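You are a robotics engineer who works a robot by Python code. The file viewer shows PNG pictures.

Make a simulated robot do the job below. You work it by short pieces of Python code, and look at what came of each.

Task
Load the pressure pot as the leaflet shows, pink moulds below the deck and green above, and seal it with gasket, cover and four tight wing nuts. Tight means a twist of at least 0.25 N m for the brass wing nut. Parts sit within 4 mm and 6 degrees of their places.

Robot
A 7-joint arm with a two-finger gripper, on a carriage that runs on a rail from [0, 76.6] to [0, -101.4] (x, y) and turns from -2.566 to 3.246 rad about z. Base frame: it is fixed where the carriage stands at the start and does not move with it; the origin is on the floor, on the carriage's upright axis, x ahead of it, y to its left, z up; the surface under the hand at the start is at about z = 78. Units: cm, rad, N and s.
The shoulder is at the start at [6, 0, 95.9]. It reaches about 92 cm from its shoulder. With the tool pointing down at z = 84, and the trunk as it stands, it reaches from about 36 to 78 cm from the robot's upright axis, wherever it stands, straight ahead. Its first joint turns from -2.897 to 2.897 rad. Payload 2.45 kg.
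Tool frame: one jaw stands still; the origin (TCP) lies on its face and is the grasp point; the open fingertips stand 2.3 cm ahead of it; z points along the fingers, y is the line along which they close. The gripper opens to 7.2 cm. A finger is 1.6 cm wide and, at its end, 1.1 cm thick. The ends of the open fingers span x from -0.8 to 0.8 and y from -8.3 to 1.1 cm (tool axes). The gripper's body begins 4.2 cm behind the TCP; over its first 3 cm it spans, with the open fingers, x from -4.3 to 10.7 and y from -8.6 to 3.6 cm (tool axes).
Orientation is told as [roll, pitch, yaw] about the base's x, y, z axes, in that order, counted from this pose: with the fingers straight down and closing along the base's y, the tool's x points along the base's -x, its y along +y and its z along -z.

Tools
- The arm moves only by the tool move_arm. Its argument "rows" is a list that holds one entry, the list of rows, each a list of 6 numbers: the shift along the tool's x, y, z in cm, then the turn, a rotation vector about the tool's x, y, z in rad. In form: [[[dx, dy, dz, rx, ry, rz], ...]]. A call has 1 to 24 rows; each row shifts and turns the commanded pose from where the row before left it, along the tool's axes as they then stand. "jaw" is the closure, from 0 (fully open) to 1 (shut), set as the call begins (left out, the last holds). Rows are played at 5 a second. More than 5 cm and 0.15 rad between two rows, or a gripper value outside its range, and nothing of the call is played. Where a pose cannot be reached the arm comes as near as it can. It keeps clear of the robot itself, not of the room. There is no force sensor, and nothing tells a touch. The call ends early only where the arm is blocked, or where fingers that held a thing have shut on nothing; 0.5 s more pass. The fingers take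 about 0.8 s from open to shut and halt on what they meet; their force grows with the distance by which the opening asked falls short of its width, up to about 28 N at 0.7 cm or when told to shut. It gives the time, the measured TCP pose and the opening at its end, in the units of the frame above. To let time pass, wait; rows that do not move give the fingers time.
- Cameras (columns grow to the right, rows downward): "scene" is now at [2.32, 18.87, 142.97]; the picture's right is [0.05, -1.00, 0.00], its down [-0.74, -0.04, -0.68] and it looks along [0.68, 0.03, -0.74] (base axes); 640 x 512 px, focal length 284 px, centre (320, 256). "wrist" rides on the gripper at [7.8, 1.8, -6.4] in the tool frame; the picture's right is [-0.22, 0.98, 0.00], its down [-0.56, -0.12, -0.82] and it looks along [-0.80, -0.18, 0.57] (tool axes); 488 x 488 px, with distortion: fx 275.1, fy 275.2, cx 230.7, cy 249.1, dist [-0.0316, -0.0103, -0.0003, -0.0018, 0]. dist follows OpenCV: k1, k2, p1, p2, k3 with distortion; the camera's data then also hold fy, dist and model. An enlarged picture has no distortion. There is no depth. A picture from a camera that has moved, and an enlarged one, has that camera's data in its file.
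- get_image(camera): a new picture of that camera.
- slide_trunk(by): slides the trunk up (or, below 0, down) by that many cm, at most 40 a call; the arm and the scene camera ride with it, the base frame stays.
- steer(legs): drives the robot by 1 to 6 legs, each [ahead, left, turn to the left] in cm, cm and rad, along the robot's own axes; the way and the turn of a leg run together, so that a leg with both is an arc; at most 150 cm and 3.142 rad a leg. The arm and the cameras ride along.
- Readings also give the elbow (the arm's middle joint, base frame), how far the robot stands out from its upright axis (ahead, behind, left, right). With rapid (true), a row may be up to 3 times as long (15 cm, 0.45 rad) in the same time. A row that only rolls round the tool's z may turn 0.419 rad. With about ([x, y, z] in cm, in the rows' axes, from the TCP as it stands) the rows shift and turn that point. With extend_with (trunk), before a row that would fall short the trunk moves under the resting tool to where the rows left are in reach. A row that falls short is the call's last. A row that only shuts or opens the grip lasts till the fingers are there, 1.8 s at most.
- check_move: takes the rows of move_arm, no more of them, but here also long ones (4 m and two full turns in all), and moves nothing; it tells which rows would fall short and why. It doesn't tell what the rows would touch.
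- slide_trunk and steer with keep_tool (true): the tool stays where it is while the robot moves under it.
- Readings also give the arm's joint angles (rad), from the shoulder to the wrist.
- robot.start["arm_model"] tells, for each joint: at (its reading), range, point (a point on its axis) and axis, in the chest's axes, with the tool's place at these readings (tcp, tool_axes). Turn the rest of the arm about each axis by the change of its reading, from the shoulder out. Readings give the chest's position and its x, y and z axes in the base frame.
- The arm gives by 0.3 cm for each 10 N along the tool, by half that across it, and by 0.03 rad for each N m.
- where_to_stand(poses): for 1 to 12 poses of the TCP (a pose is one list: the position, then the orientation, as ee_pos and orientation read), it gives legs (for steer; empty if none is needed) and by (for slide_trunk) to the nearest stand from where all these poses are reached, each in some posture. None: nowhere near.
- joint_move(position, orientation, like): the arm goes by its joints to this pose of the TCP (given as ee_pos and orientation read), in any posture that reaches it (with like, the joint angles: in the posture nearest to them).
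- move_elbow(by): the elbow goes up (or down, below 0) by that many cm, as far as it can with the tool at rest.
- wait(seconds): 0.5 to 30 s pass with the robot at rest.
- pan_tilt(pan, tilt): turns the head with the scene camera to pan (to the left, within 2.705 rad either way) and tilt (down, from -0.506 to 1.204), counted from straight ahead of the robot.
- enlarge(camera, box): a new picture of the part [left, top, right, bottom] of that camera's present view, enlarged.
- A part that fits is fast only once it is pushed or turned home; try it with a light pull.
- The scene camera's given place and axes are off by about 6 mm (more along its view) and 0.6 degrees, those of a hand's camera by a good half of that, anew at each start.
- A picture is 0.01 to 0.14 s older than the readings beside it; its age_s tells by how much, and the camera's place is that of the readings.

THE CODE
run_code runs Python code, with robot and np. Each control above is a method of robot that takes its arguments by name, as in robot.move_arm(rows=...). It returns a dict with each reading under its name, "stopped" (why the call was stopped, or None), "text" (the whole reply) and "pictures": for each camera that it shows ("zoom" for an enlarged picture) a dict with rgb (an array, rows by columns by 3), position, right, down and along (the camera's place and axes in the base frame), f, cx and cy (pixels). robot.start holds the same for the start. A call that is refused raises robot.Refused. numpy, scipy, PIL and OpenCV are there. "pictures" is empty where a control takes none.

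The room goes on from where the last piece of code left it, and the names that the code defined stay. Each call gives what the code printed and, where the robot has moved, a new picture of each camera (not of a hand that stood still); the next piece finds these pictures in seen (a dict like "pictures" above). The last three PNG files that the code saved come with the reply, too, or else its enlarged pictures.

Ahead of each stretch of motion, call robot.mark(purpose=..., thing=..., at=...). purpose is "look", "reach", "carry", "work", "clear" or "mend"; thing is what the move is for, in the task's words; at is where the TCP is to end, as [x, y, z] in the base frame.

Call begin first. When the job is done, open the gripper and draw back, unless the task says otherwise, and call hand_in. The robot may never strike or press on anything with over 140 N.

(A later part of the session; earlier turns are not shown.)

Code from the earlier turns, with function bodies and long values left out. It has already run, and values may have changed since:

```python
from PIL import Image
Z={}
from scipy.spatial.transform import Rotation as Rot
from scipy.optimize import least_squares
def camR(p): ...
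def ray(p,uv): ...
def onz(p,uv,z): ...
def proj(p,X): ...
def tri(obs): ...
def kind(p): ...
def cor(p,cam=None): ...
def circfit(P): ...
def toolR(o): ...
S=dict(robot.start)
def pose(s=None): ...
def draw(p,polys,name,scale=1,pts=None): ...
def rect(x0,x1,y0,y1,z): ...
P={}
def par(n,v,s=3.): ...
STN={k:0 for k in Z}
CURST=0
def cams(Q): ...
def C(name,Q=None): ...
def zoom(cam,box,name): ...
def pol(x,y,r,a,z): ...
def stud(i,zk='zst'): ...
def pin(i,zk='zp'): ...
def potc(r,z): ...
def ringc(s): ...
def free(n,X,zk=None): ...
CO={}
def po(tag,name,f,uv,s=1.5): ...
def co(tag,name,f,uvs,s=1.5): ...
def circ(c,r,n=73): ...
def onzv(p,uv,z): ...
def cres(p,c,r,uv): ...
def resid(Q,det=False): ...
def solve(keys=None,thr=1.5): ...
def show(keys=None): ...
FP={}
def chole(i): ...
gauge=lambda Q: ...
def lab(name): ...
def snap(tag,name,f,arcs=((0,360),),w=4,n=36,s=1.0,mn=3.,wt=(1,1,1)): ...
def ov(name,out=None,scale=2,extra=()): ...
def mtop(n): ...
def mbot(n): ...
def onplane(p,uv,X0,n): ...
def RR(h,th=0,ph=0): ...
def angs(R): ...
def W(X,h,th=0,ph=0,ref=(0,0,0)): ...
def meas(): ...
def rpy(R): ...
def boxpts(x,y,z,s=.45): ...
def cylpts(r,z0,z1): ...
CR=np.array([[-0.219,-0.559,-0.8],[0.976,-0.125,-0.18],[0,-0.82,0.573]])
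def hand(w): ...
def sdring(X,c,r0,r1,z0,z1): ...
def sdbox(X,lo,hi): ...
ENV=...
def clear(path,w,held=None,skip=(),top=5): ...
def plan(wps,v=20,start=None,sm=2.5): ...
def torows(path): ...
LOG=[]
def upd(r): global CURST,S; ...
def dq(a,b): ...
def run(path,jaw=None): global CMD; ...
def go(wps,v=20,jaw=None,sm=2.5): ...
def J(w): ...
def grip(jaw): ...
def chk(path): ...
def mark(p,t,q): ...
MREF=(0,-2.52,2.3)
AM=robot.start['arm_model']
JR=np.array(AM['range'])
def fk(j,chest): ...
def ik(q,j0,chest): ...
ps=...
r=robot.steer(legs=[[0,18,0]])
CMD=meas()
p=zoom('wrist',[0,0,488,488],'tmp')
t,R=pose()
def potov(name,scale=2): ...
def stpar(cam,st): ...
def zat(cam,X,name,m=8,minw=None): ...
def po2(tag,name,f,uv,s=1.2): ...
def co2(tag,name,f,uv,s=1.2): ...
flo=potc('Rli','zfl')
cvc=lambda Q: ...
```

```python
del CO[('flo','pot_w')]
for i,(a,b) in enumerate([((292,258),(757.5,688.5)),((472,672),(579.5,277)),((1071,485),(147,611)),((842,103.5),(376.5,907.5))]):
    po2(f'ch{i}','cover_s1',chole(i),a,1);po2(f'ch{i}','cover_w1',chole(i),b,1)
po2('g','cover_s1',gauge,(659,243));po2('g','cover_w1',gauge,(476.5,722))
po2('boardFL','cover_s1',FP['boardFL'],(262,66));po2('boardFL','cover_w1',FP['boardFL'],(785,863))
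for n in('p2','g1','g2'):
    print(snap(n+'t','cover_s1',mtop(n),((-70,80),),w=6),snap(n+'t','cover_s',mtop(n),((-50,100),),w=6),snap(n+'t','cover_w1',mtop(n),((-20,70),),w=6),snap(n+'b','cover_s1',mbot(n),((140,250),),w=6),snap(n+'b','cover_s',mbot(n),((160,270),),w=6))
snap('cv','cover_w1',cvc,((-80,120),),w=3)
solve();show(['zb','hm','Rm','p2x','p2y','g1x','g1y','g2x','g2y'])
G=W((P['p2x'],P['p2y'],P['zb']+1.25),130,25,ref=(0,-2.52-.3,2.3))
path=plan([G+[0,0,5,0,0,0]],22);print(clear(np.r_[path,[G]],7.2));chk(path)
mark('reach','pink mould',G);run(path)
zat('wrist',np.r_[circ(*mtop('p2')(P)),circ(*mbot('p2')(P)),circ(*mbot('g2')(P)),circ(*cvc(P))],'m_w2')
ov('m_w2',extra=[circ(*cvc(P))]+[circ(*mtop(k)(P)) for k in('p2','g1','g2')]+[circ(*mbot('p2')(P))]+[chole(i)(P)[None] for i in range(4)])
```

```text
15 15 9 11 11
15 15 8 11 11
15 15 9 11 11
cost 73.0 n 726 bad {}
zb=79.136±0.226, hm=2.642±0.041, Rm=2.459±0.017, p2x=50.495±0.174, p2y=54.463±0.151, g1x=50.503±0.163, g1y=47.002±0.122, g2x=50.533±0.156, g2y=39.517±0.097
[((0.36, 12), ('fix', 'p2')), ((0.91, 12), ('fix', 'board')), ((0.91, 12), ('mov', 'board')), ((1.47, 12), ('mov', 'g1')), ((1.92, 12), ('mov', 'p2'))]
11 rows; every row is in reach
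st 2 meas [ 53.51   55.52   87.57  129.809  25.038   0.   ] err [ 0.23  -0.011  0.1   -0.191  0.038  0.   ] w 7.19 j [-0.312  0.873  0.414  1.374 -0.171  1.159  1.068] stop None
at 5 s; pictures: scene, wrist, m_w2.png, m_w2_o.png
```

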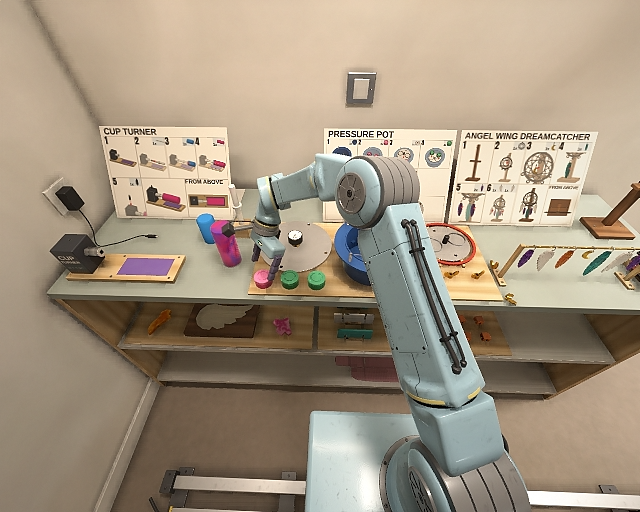

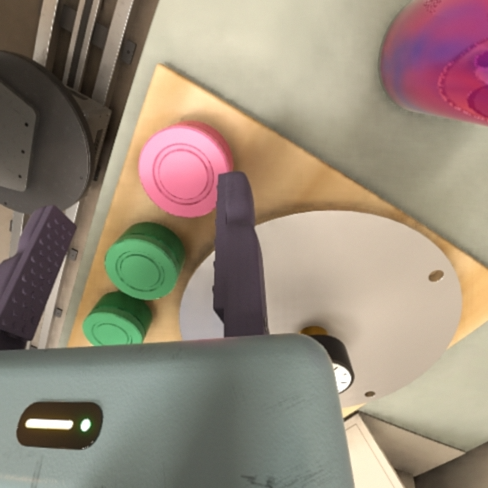

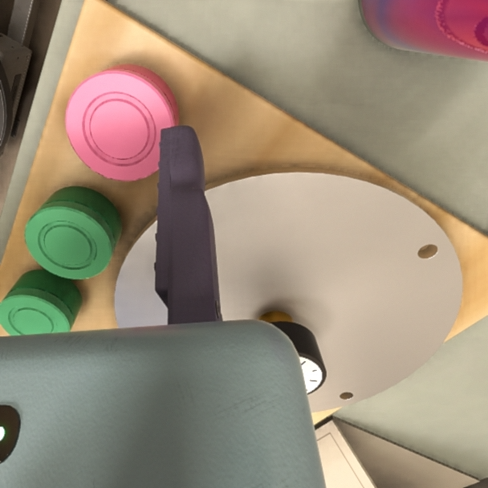

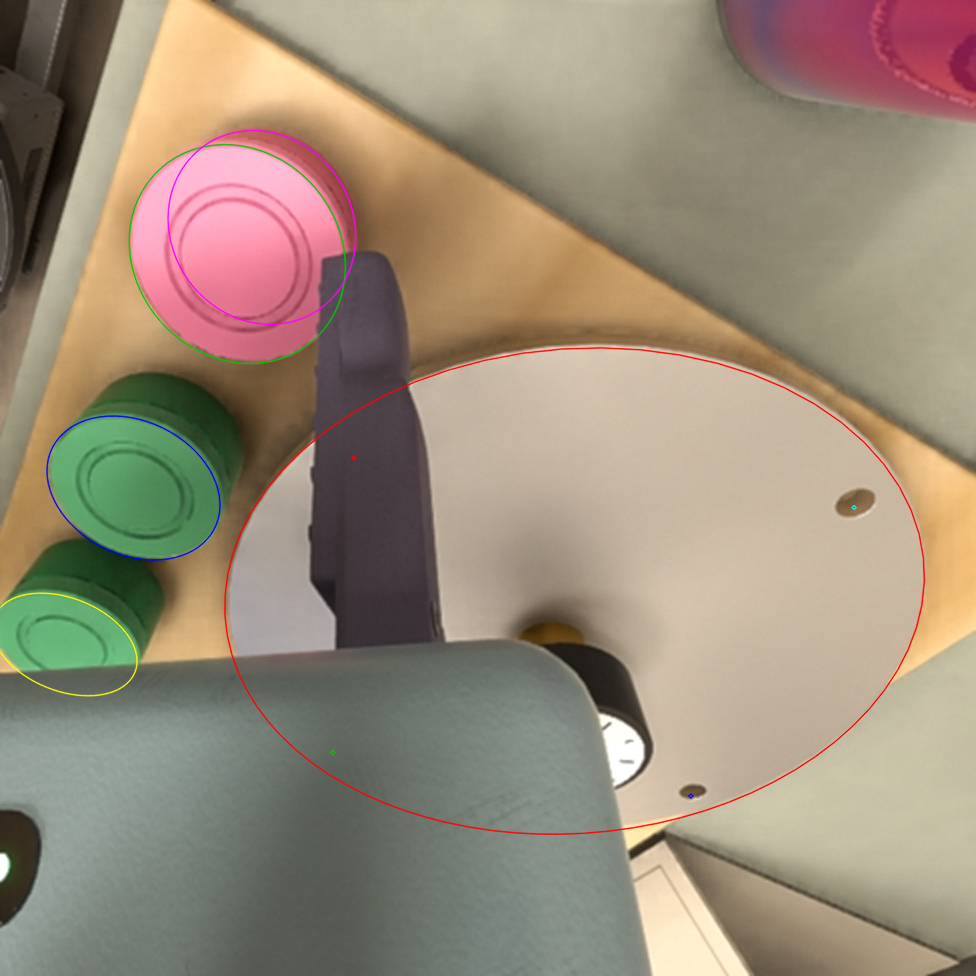

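```python
po2('ch0','m_w2',chole(0),(855,502.5),1);po2('ch3','m_w2',chole(3),(692.5,791),1)
print(snap('cv','m_w2',cvc,((20,160),),w=4),snap('p2t','m_w2',mtop('p2'),((180,320),),w=3),snap('g1t','m_w2',mtop('g1'),((180,230),(290,350)),w=3),snap('g1b','m_w2',mbot('g1'),((20,140),),w=3))
solve();show(['zb','hm','Rm','p2x','p2y','g1x','g1y','g2x','g2y','px','py','zfl']+[f'wrist{i}' for i in range(6)])
zoom('scene',[430,240,530,320],'nuts_s2');zoom('scene',[400,205,500,285],'deck_s2')
def info():
    t,R=pose();p=robot.get_image(camera='wrist')['pictures']['wrist'];f,Rf,_=fk(S['joint angles'],np.array([0,18.05,95.93]))
    print('cmd',CMD,'\nee ',meas(),'\ncam',p['position']-R@[7.9,1.78,-6.35],'\nfk ',f,angs(Rf),'chest',S['chest position'])
info()
```

```text
12 14 11 12
cost 75.9 n 785 bad {}
zb=79.066±0.143, hm=2.649±0.038, Rm=2.461±0.013, p2x=50.498±0.099, p2y=54.505±0.085, g1x=50.515±0.096, g1y=47.029±0.074, g2x=50.550±0.096, g2y=39.538±0.065, px=58.257±0.111, py=23.618±0.060, zfl=79.791±0.156, wrist0=0.319±0.084, wrist1=0.007±0.079, wrist2=0.356±0.131, wrist3=-0.005±0.002, wrist4=0.001±0.002, wrist5=-0.000±0.002
cmd [ 53.28   55.531  87.47  130.     25.      0.   ] 
ee  [ 53.51   55.52   87.57  129.809  25.038   0.   ] 
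cam [53.085 55.487 87.423] 
fk  [53.269 55.536 87.586] [130.009  25.02   -0.149] chest [0.01, 18.14, 95.91]
at 5 s; pictures: nuts_s2.png, deck_s2.png
```

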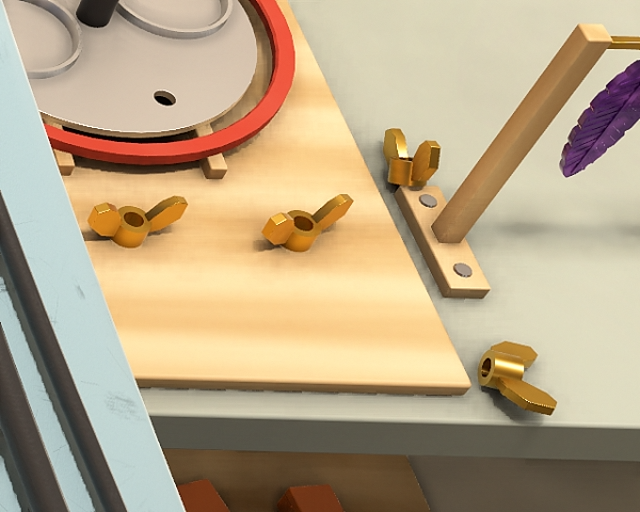

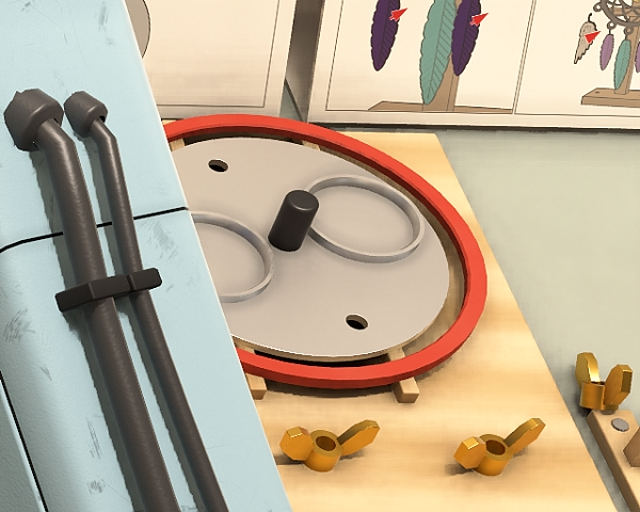

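```python
CH=np.array([0,18.05,95.93]);U_,_,V_=np.linalg.svd(CR);CR=U_@V_
def fkp(st=None):
    st=CURST if st is None else st
    if st==0: t,R,_=fk(robot.start['joint angles'],np.array([0,0,95.93]))
    else: t,R,_=fk([l for l in LOG if l[0]==st][0][4],CH)
    U,_,V=np.linalg.svd(R);return t,U@V
def fkq(): t,R=fkp();return np.r_[t,angs(R)]
SC0={k:np.array(Z['pot_s'][k]) for k in('position','right','down','along')}
def fixcam(name):
    p=Z[name];st=STN[name]
    if kind(p)=='wrist':
        t,R=fkp(st);p['position']=t+R@[7.8,1.8,-6.4];p['right'],p['down'],p['along']=(R@CR).T
    else:
        p.update(SC0);p['position']=SC0['position']+[0,18.05*(st>0),0]
for n in Z: fixcam(n)
def stpar(cam,st):
    if cam=='scene' and st>0: return
    for i in range(6): par(f'st{st}{cam}{i}',0,(.1 if (st==0 and i==0) else .04) if i<3 else .001)
for k in [k for k in P if k.startswith('st')]: del P[k]
stpar('scene',0)
for s in(0,1,2): stpar('wrist',s)
def zoom(cam,box,name):
    r=robot.enlarge(camera=cam,box=[int(round(b)) for b in box]);p=r['pictures']['zoom'];Z[name]=p;STN[name]=CURST;fixcam(name)
    if f'st{CURST}{cam}0' not in P: stpar(cam,CURST)
    Image.fromarray(p['rgb']).save(name+'.png');return p
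def upd(r):
    global S,CURST
    S=r;CURST+=1;LOG.append((CURST,np.array(CMD),meas(),r['width'],np.array(r['joint angles'])))
    print('st',CURST,'cmd',CMD.round(2),'fk-cmd',dq(fkq(),CMD).round(2),'ee-cmd',dq(meas(),CMD).round(2),'\n   w',r['width'],'j',np.array(r['joint angles']),'chest',r['chest position'],'stop',r['stopped'])
t,R=fkp(0)
po('f0','grip_s',lambda Q,t=t,R=R:t+R@[.8,0,2.3],(230.5,477),3)
po('f1','grip_s',lambda Q,t=t,R=R:t+R@[.8,-7.19,2.3],(468,481),3)
po('f0','pot_w',lambda Q,t=t,R=R:t+R@[.8,0,2.3],(141,428),4)
solve();WK=[f'wrist{i}' for i in range(6)];show(['zb','hm','Rm','p2x','p2y','px','py','zfl']+WK)
G=W((P['p2x'],P['p2y'],P['zb']+1.3),130,25,ref=(0,-2.46-.2,2.3))
go([G],10,jaw=J(6.2));grip(1)
zoom('wrist',[60,100,300,340],'h_w4')
```

```text
cost 75.1 n 779 bad {}
zb=79.024±0.114, hm=2.644±0.037, Rm=2.465±0.012, p2x=50.661±0.074, p2y=54.509±0.061, px=58.436±0.091, py=23.599±0.050, zfl=79.729±0.132, wrist0=0.276±0.076, wrist1=-0.142±0.062, wrist2=0.428±0.106, wrist3=-0.004±0.001, wrist4=0.002±0.002, wrist5=0.001±0.002
st 3 cmd [ 53.32  55.47  82.41 130.    25.     0.  ] fk-cmd [ 0.02 -0.01  0.03 -0.    0.07 -0.09] ee-cmd [ 0.26  0.04  0.08 -0.19  0.04  0.  ] 
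   w 6.22 j [-0.316  0.948  0.401  1.395 -0.141  1.054  1.066] chest [0.01, 18.14, 95.91] stop None
st 4 cmd [ 53.32  55.47  82.41 130.    25.     0.  ] fk-cmd [ 0.02 -0.01  0.03 -0.13  0.07 -0.04] ee-cmd [ 0.24  0.03  0.09 -0.19  0.04  0.  ] 
   w 4.83 j [-0.316  0.948  0.401  1.395 -0.141  1.054  1.068] chest [0.01, 18.14, 95.91] stop None
at 7 s; pictures: scene, wrist, h_w4.png
```

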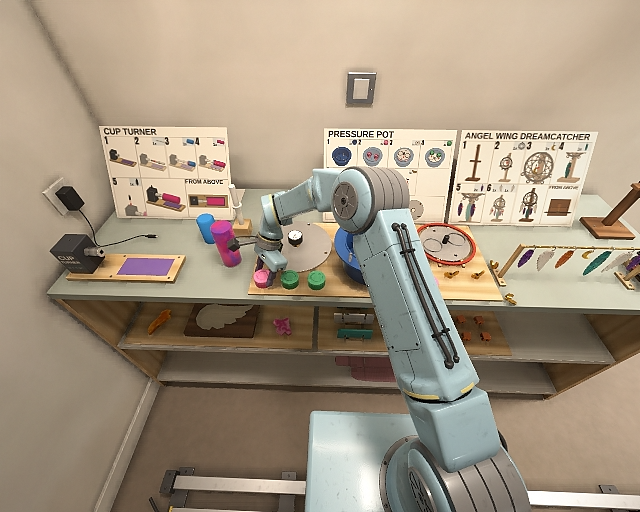

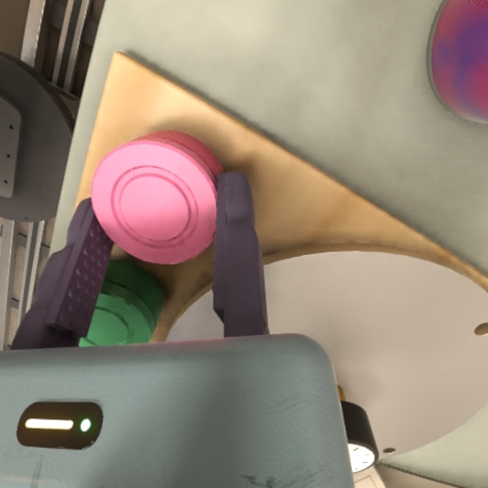

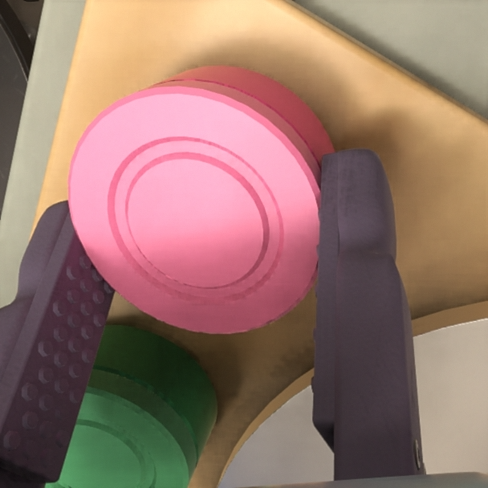

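```python
MREF=(0,-2.43,2.3)
def mouldpts(th=25,hz=1.3):
    X=np.concatenate([circ((0,0,z),2.48,36) for z in(-hz,0,2.65-hz)]);return X@RR(0,th)+MREF
c=ringc(1)(P)[0]
T=W((c[0],c[1],P['zfl']+1.3),90,25,ref=MREF)
up=CMD+[0,0,7,0,0,0]
path=plan([up,W((55,39,95),105,25,ref=MREF),W((c[0],c[1],95),90,25,ref=MREF),T+[0,0,5.5,0,0,0]],[16,22,20,14])
print(clear(path[2:],4.83,mouldpts(),skip=('p2',)));chk(path)
print(clear([T+[0,0,z,0,0,0] for z in np.arange(0,6,1.)],5.5,skip=('p2',)))
mark('carry','pink mould',T);run(path)
zoom('wrist',[0,0,400,400],'pot_w5');potov('pot_w5')
```

```text
[((1.18, 14), ('held', 'flange')), ((1.18, 14), ('held', 'wall')), ((1.83, 14), ('fix', 'wall')), ((1.83, 14), ('mov', 'wall')), ((1.85, 13), ('fix', 'flange'))]
16 rows; every row is in reach
[((0.55, 2), ('mov', 'lug1')), ((0.72, 0), ('body', 'pin1')), ((0.81, 0), ('body', 'pin0')), ((1.2, 2), ('fix', 'lug0')), ((1.37, 0), ('cam', 'stud0'))]
st 5 cmd [60.85 26.94 88.61 90.   25.    0.  ] fk-cmd [ 0.09 -0.01  0.21  0.09  0.05 -0.02] ee-cmd [0.08 0.14 0.13 0.05 0.04 0.06] 
   w 4.83 j [0.162 0.707 0.279 1.639 0.098 0.962 1.122] chest [0.02, 18.14, 95.9] stop None
at 11 s; pictures: scene, wrist, pot_w5.png, pot_w5_o.png
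```

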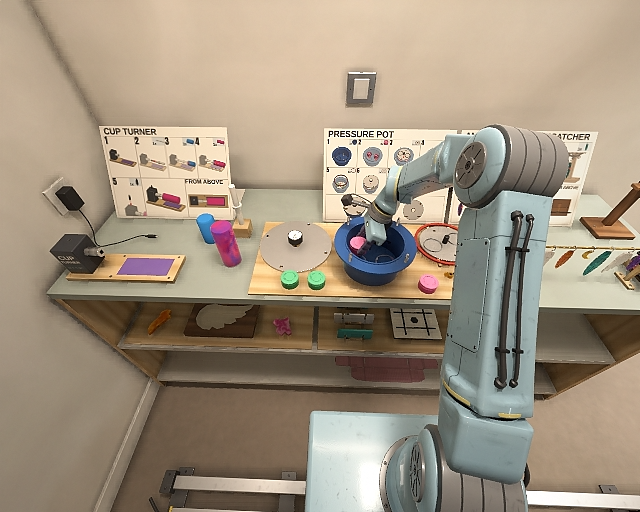

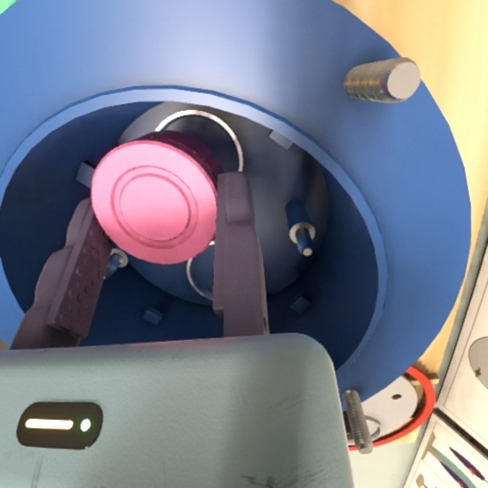

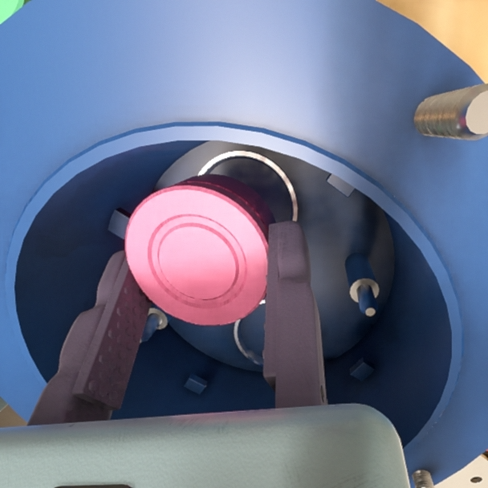

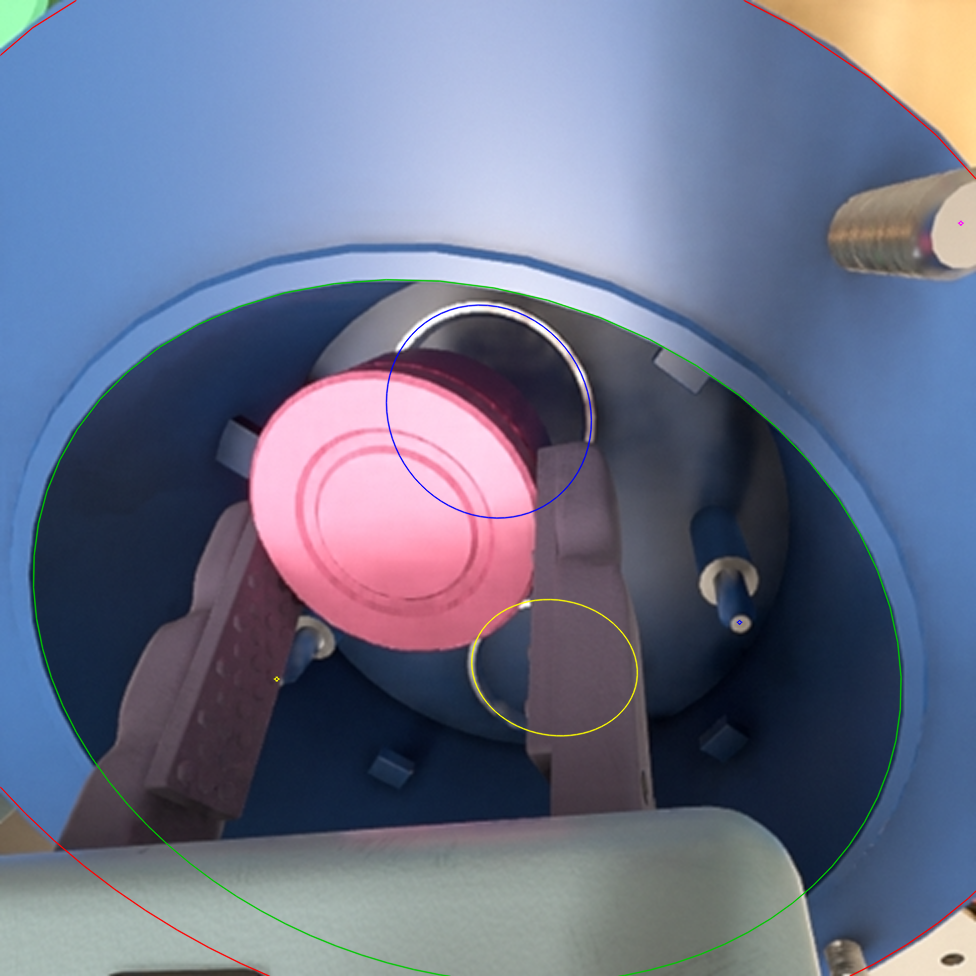

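```python
n='pot_w5'
po2('pinF',n,pin(0),(740,623.5),1);po2('pinFs',n,pin(0,'zps'),(728.5,581),1)
co2('rL',n,ringc(1),[(400,348),(440,313),(485,304),(540,326),(578,372),(591,425)]);co2('rR',n,ringc(-1),[(470,662),(483,702)])
co2('flo',n,flo,[(789,520),(765,635),(700,700),(350,322),(420,720)],2)
print(snap('li',n,potc('Rli','zl'),((-20,170),),w=2),snap('fl',n,potc('Rf','zf'),((40,80),(90,140)),w=3,n=72))
zoom('wrist',[240,0,488,248],'s0_w5');zoom('wrist',[280,280,488,488],'s3_w5')
t,R=fkp();X=t+R@MREF;par('hx',X[0]);par('hy',X[1]);par('hz',X[2]+1.35,.3)
hc=lambda Q:(np.array([Q['hx'],Q['hy'],Q['hz']]),Q['Rm'])
print(snap('h',n,hc,((150,330),),w=5))
solve();show(['zb','px','py','zfl','zr','zl','zf','hx','hy','hz','Rm']+WK)
print(ringc(1)(P),X,hc(P)[0]-X)
ov(n);potov('s0_w5',1);potov('s3_w5',1)
```

```text
18 4
18
cost 83.5 n 851 bad {}
zb=79.046±0.098, px=58.436±0.056, py=23.602±0.040, zfl=79.816±0.111, zr=80.243±0.105, zl=88.759±0.088, zf=88.460±0.091, hx=58.549±0.085, hy=28.003±0.069, hz=88.124±0.123, Rm=2.462±0.012, wrist0=0.263±0.064, wrist1=-0.144±0.060, wrist2=0.450±0.072, wrist3=-0.004±0.001, wrist4=0.002±0.001, wrist5=0.000±0.001
(array([58.419, 27.911, 80.243]), np.float64(2.8622754893225872)) [58.511 27.9   86.742] [0.038 0.103 1.381]
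at 11 s; pictures: pot_w5_o.png, s0_w5_o.png, s3_w5_o.png
```

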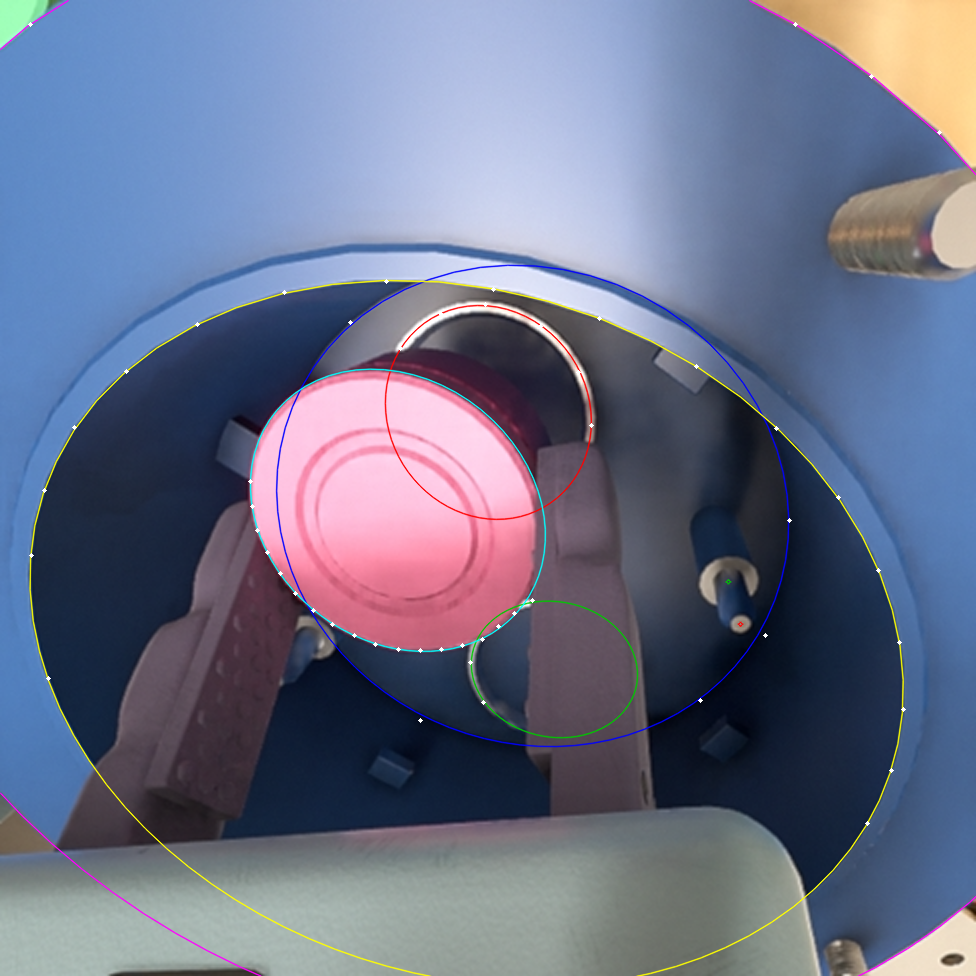

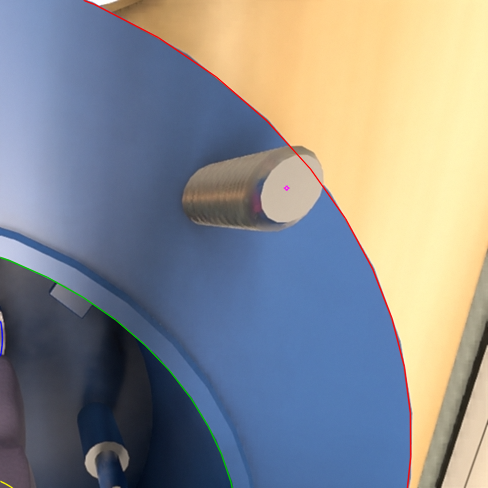

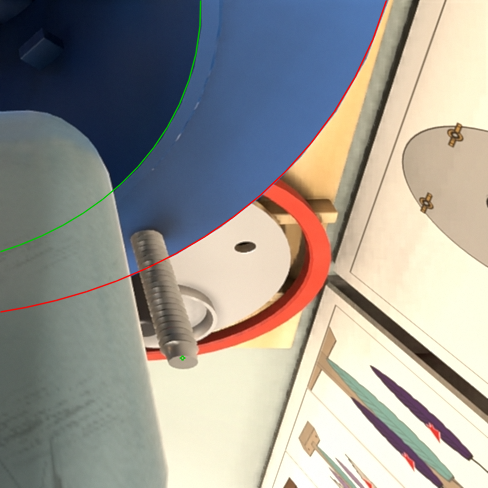

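```python
co2('flo','pot_w5',flo,[(789,520),(700,700)],2)
po('s0','s0_w5',stud(0),(291.5,188),1);po('s3','s3_w5',stud(3),(183,360),1)
po('s3b','s3_w5',stud(3,'zf'),(146,238),2);po('deckH1','s3_w5',FP['deckH1'],(245,246.5),1)
solve();show(['zb','px','py','zfl','zr','zl','zf','zst','Rs','pyaw','hx','hy','hz'])
d=ringc(1)(P)[0]-hc(P)[0];d[2]=79.72-(P['hz']-P['hm'])
e=dq(fkq(),CMD);print(d,e)
T=CMD+np.r_[d+.5*e[:3],0,0,0]
go([T+[0,0,1,0,0,0],T],[8,3])
zoom('wrist',[60,60,320,320],'h_w6')
draw(C('h_w6'),[circ(ringc(1)(P)[0],2.75),circ(np.r_[ringc(1)(P)[0][:2],79.72+P['hm']],P['Rm'])],'h_w6o',2)
```

```text
cost 84.0 n 856 bad {}
zb=79.038±0.097, px=58.439±0.055, py=23.597±0.039, zfl=79.781±0.111, zr=80.247±0.105, zl=88.757±0.087, zf=88.463±0.091, zst=91.216±0.087, Rs=10.159±0.017, pyaw=0.003±0.002, hx=58.542±0.085, hy=28.002±0.068, hz=88.109±0.123
[-0.115 -0.095 -5.743] [ 0.091 -0.008  0.213  0.091  0.046 -0.021]
st 6 cmd [60.78 26.84 82.98 90.   25.    0.  ] fk-cmd [ 0.05  0.04  0.32 -0.05  0.19  0.22] ee-cmd [ 0.09  0.07  0.33 -0.07  0.27  0.11] 
   w 4.83 j [0.164 0.796 0.279 1.669 0.152 0.838 1.101] chest [0.0, 18.14, 95.91] stop None
at 12 s; pictures: scene, wrist, h_w6.png, h_w6o.png
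```

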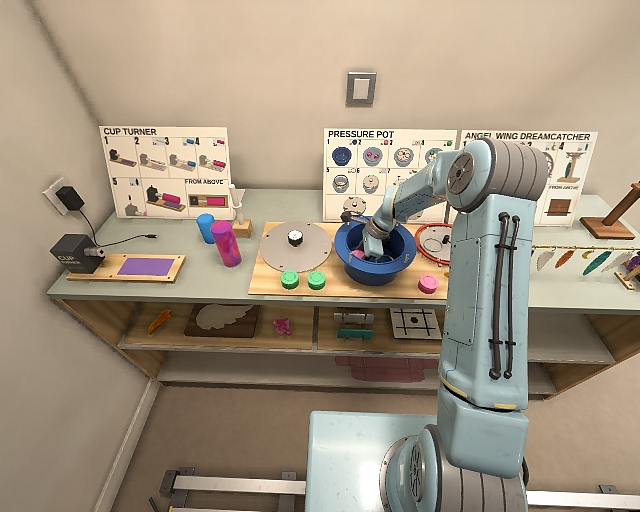

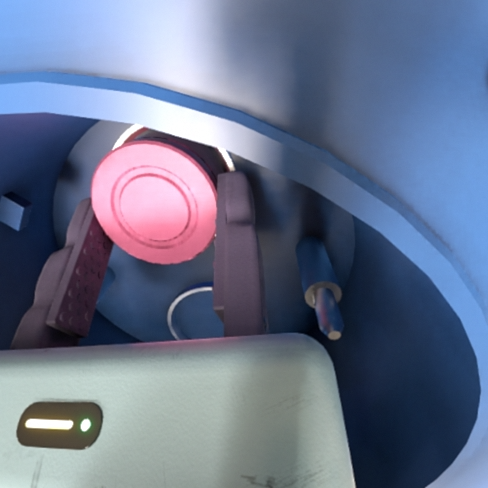

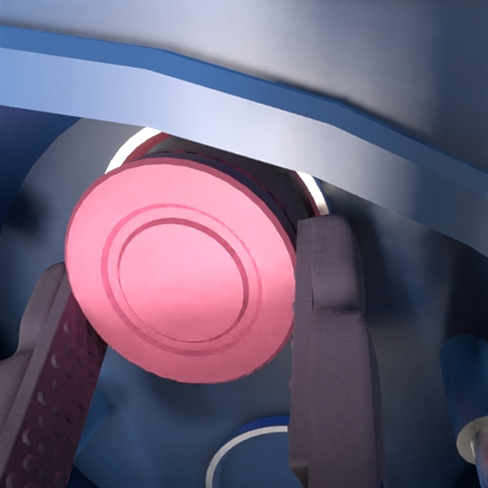

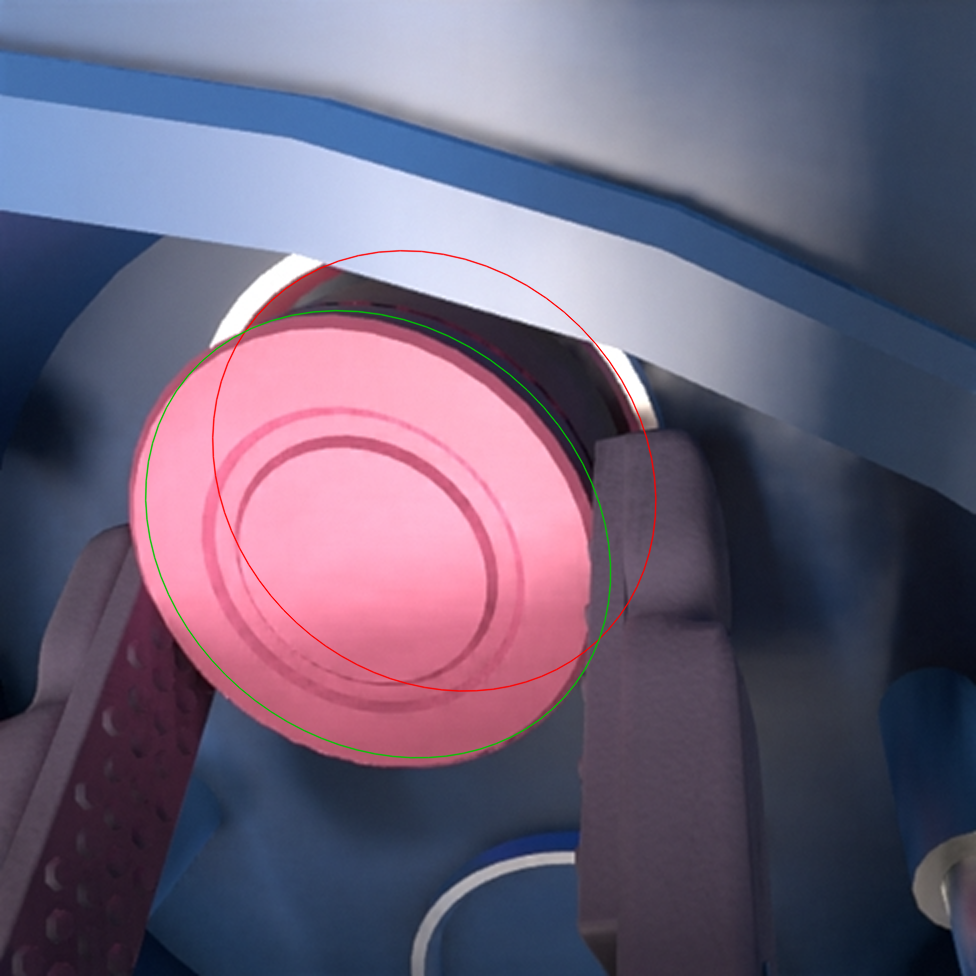

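```python
zoom('wrist',[0,0,420,420],'pot_w6')
draw(C('pot_w6'),[circ(*flo(P)),circ(*potc('Rli','zl')(P)),circ(*ringc(1)(P)),circ(*ringc(-1)(P)),pin(0)(P)[None],pin(0,'zps')(P)[None]],'pot_w6o',2)
zoom('scene',[322,195,429,281],'s6')
```

```text
at 12 s; pictures: pot_w6.png, pot_w6o.png, s6.png
```

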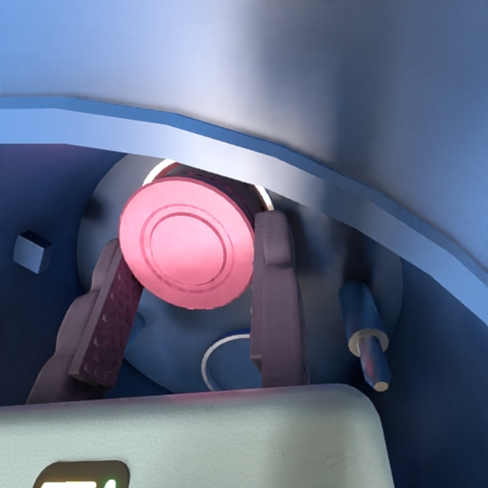

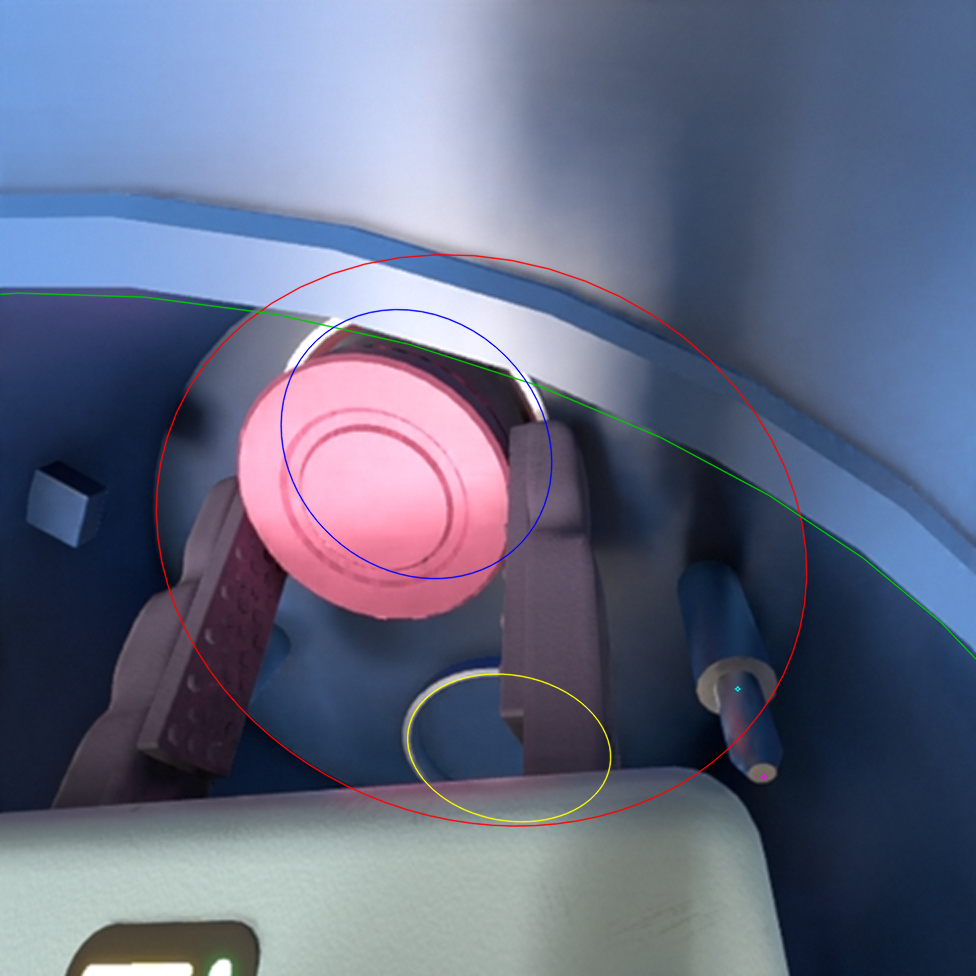

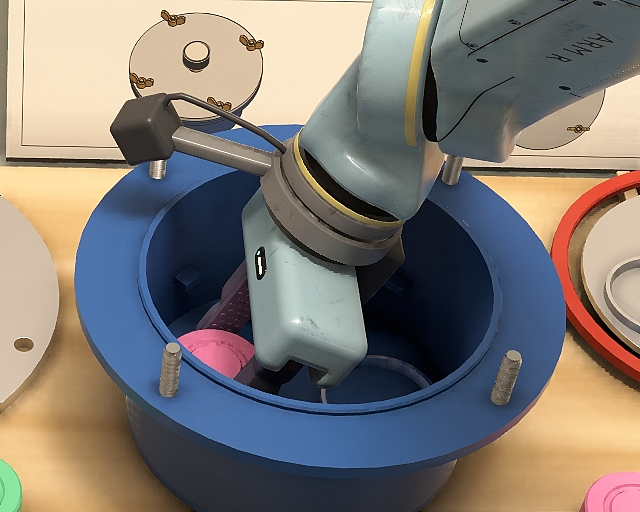

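```python
n='pot_w6'
po2('pinF',n,pin(0),(762,773),1);po2('pinFs',n,pin(0,'zps'),(736.5,686),1)
co2('rR',n,ringc(-1),[(405,733),(430,688),(485,671),(420,770)]);co2('rL','h_w6',ringc(1),[(228,328),(280,275),(622,365),(648,415)],2)
print(snap('li',n,potc('Rli','zl'),((30,110),),w=6,s=2),snap('flo',n,flo,((-15,20),(125,150)),w=3,n=72,mn=1))
t5,R5=fkp(5);t6,R6=fkp(6)
hc6=lambda Q:(t6+R6@R5.T@(hc(Q)[0]-t5),Q['Rm'])
snap('h',n,hc6,((150,320),),w=4)
t4,R4=fkp(4)
hc4=lambda Q:(t4+R4@R5.T@(hc(Q)[0]-t5),Q['Rm'])
solve();show(['zb','hm','px','py','zfl','zr','zl','zf','zst','Rs','pyaw']+WK)
print(hc6(P),ringc(1)(P),hc6(P)[0][2]-P['hm'],'at pick',hc4(P)[0][2]-P['hm'])
print([round(P[f'st{s}wrist{i}'],3) for s in(5,6) for i in range(6)])
```

```text
5 11
cost 91.6 n 907 bad {}
zb=79.038±0.094, hm=2.649±0.037, px=58.439±0.051, py=23.611±0.037, zfl=79.799±0.093, zr=80.215±0.095, zl=88.756±0.083, zf=88.462±0.086, zst=91.222±0.083, Rs=10.158±0.017, pyaw=0.003±0.002, wrist0=0.262±0.059, wrist1=-0.148±0.058, wrist2=0.460±0.066, wrist3=-0.004±0.001, wrist4=0.003±0.001, wrist5=0.000±0.001
(array([58.358, 27.887, 82.504]), np.float64(2.4607866941748915)) (array([58.428, 27.911, 80.215]), np.float64(2.866569752171019)) 79.85538358937481 at pick 78.98826488422029
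[np.float64(-0.01), np.float64(-0.034), np.float64(0.019), np.float64(0.0), np.float64(0.0), np.float64(-0.0), np.float64(0.017), np.float64(0.008), np.float64(0.014), np.float64(0.0), np.float64(0.0), np.float64(0.0)]
at 12 s; pictures: none, as the robot has not moved
```

```python
ENV['p2']=lambda X:sdring(X,ringc(1)(P)[0],0,P['Rm'],70,P['zfl']+P['hm'])
_hand=hand
def hand(w):
    H=_hand(w);H['motor']=boxpts((-4.3,-1.8),(-3,3),(-7.3,-4.2));return H
mark('clear','pink mould',CMD+[0,0,12,0,0,0])
grip(J(5.6))
G=W((P['p1x'],P['p1y'],P['zb']+1.3),90,25,ref=(0,-2.46-.2,2.3))
path=plan([CMD+[.3,0,.4,0,0,0],CMD+[.3,0,12,0,0,0],W((53,16,96),90,25,ref=MREF),G+[0,0,13,0,0,0],G+[0,0,4,0,0,0]],[5,18,22,22,16])
print(clear(np.r_[path[2:],[G]],5.6,top=8));chk(path)
mark('reach','pink mould',G);run(path)
n='p1_w8';zoom('wrist',[100,0,488,388],n)
ov(n,extra=[circ(*mtop('p1')(P)),circ(*mbot('p1')(P)),circ(*potc('Rf','zf')(P))[35:60],FP['deckH2'](P)[None],FP['knob'](P)[None],FP['deckH1'](P)[None]])
```

```text
st 7 cmd [60.78 26.84 82.98 90.   25.    0.  ] fk-cmd [ 0.11  0.01  0.15  0.04  0.2  -0.06] ee-cmd [-0.   -0.08  0.09 -0.01  0.15 -0.06] 
   w 5.55 j [0.166 0.799 0.281 1.67  0.155 0.829 1.1  ] chest [0.01, 18.14, 95.89] stop None
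[((0.2, 13), ('fix', 'p1')), ((0.23, 0), ('fix', 'p2')), ((0.48, 13), ('mov', 'p1')), ((0.61, 0), ('mov', 'lug1')), ((0.65, 0), ('mov', 'p2')), ((0.96, 13), ('fix', 'board')), ((0.96, 13), ('mov', 'board')), ((1.09, 0), ('fix', 'lug0'))]
14 rows; every row is in reach
st 8 cmd [53.2   7.64 86.42 90.   25.    0.  ] fk-cmd [-0.03  0.1   0.06  0.04  0.18  0.1 ] ee-cmd [-0.03  0.08 -0.07 -0.01  0.15 -0.06] 
   w 5.55 j [0.543 0.66  0.25  1.829 0.086 0.993 0.716] chest [0.01, 18.14, 95.93] stop None
at 16 s; pictures: scene, wrist, p1_w8.png, p1_w8_o.png
```

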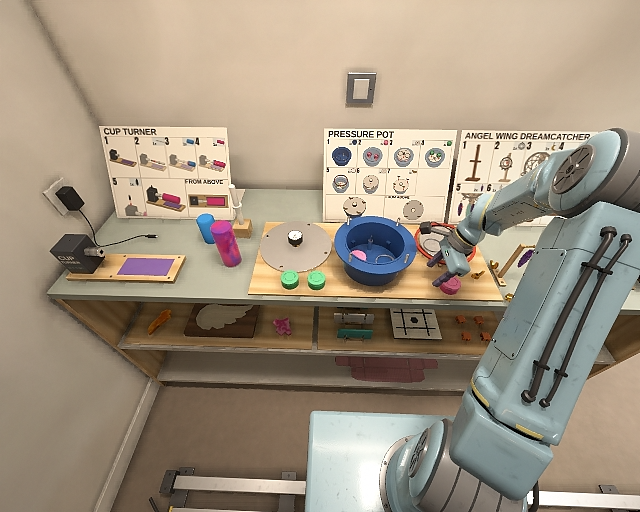

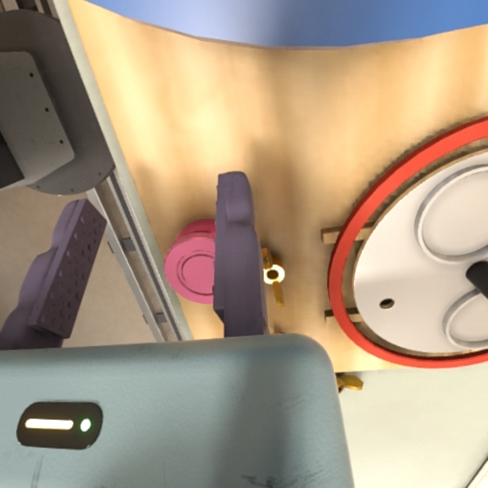

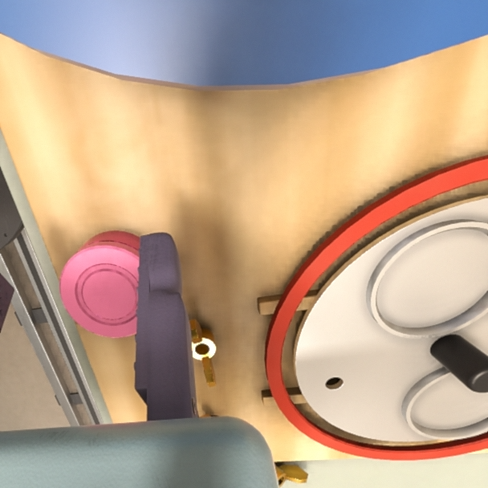

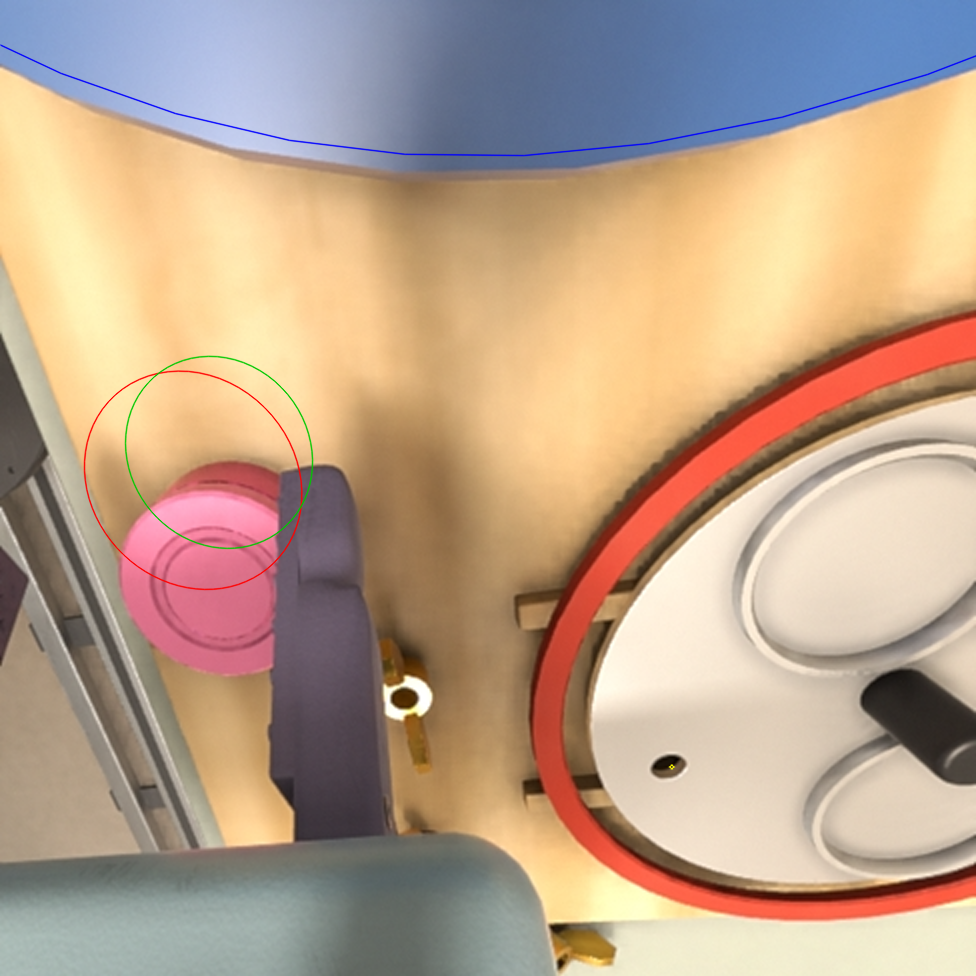

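```python
zat('scene',np.r_[circ(*potc('Rf','zf')(P))],'pot_s8',10);potov('pot_s8',1)
zoom('scene',[410,230,517,316],'p1_s8')
zoom('wrist',[140,200,300,360],'p1_w8b')
print(onz(C('p1_w8'),(110,293),P['zb']+P['hm']))
```

```text
[50.537  6.184 81.686]
at 17 s; pictures: pot_s8_o.png, p1_s8.png, p1_w8b.png
```

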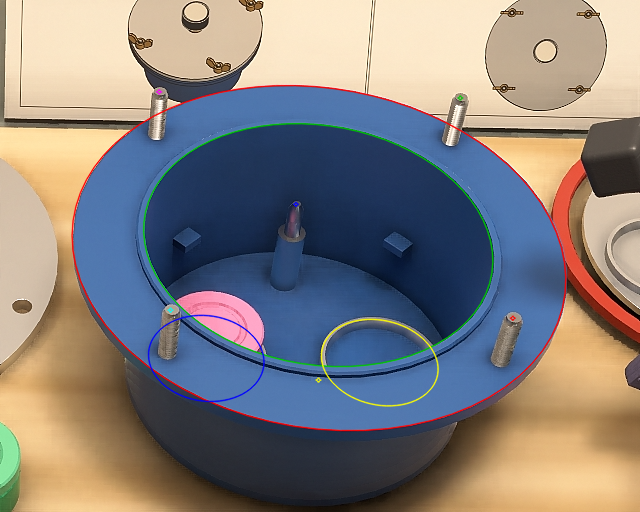

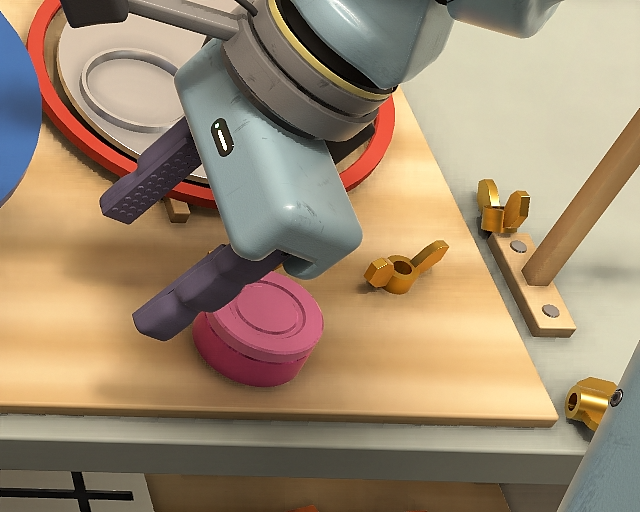

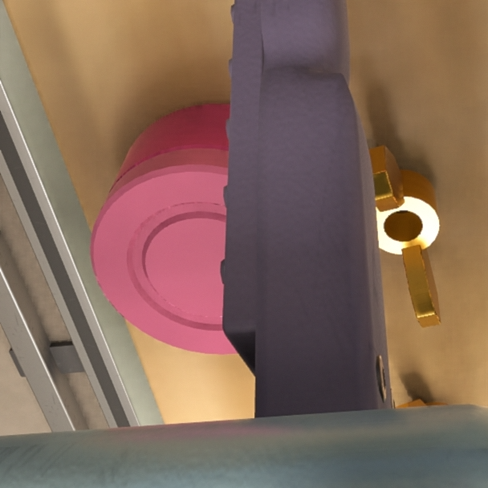

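```python
zoom('scene',[410,230,517,316],'p1_s8c');zoom('wrist',[140,200,300,360],'p1_w8c')
print(onz(C('p1_s8c'),(270,310),P['zb']+P['hm']),onz(C('p1_w8c'),(198,268),P['zb']+P['hm']))
X=onz(C('p1_w8c'),(198,268),P['zb']+P['hm']);par('p1bx',X[0]);par('p1by',X[1])
for n in('p1_s8c','p1_w8c'): ov(n,extra=[circ(*mtop('p1b')(P)),circ(*mbot('p1b')(P))],scale=1)
```

```text
[50.497  1.566 81.686] [50.202  1.763 81.686]
at 17 s; pictures: p1_w8c.png, p1_s8c_o.png, p1_w8c_o.png
```

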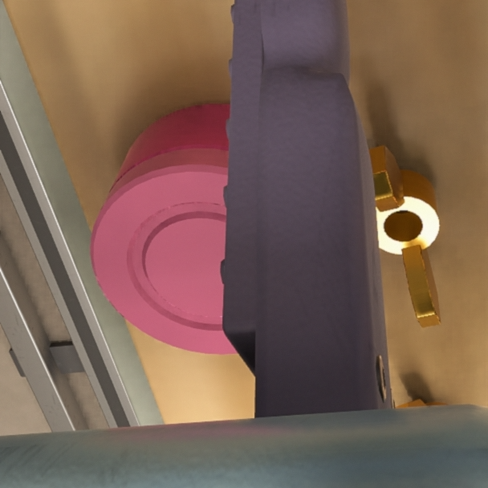

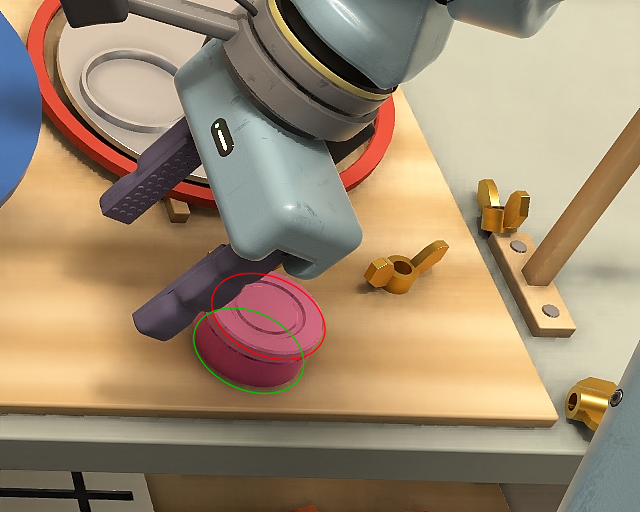

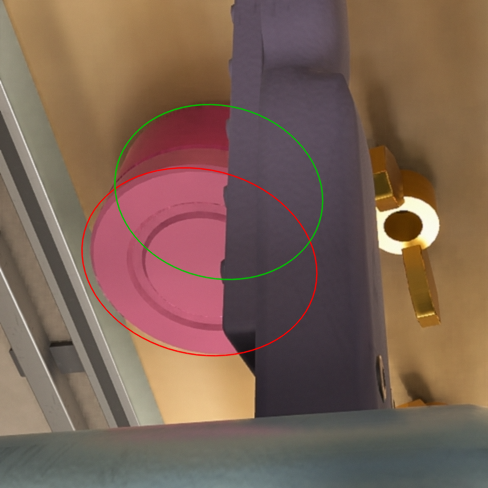

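```python
P['p1bx']=50.45;P['p1by']=1.65
print(snap('t','p1_w8c',mtop('p1b'),((170,260),),w=6),snap('t','p1_s8c',mtop('p1b'),((240,340),),w=4),snap('b','p1_s8c',mbot('p1b'),((90,200),),w=4))
solve(['p1bx','p1by']);show(['p1bx','p1by'])
ENV['p1']=lambda X:sdring(X,(P['p1bx'],P['p1by']),0,P['Rm'],70,P['zb']+P['hm'])
N1=tri([(C('p1_w8c'),(403,226)),(C('deck_s'),(235,311)),(C('nuts_w'),(389,198)),(C('nuts_s2'),(134,219))]);print(N1)
ENV['nut1']=lambda X:sdbox(X,N1[0]-[.9,2.3,5],N1[0]+[.9,2.3,1.4])
G=W((P['p1bx'],P['p1by'],P['zb']+1.3),160,25,ref=(0,-2.46-.25,2.3))
path=plan([G+[0,0,3,0,0,0]],16)
print(clear(np.r_[path,[G]],6.2,top=8));chk(path)
mark('reach','pink mould',G);run(path,J(6.2))
n='p1_w9';zoom('wrist',[20,40,340,360],n)
ov(n,extra=[circ(*mtop('p1b')(P)),circ(*mbot('p1b')(P)),FP['deckH2'](P)[None],FP['knob'](P)[None],FP['deckH1'](P)[None]])
```

```text
9 10 11
cost 99.1 n 821 bad {('t', 'p1_w8c', 'c'): 1.7}
p1bx=50.459±0.013, p1by=1.719±0.012
(array([54.462,  1.158, 80.187]), np.float64(0.04357880237932393))
[((0.25, 13), ('fix', 'p1')), ((0.7, 13), ('fix', 'nut1')), ((0.96, 13), ('fix', 'board')), ((0.96, 13), ('mov', 'board')), ((1.03, 13), ('mov', 'p1')), ((2.81, 13), ('mov', 'nut1')), ((3.09, 13), ('motor', 'nut1')), ((3.8, 13), ('body', 'nut1'))]
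12 rows; every row is in reach
st 9 cmd [ 52.3    3.93  85.42 160.    25.     0.  ] fk-cmd [ 0.02 -0.    0.09  0.38 -0.06 -0.32] ee-cmd [ 0.18  0.08  0.06  0.23 -0.08 -0.23] 
   w 6.16 j [ 0.522  0.789  0.34   1.611 -0.611  1.445 -0.187] chest [0.02, 18.13, 95.93] stop None
at 19 s; pictures: scene, wrist, p1_w9.png, p1_w9_o.png
```

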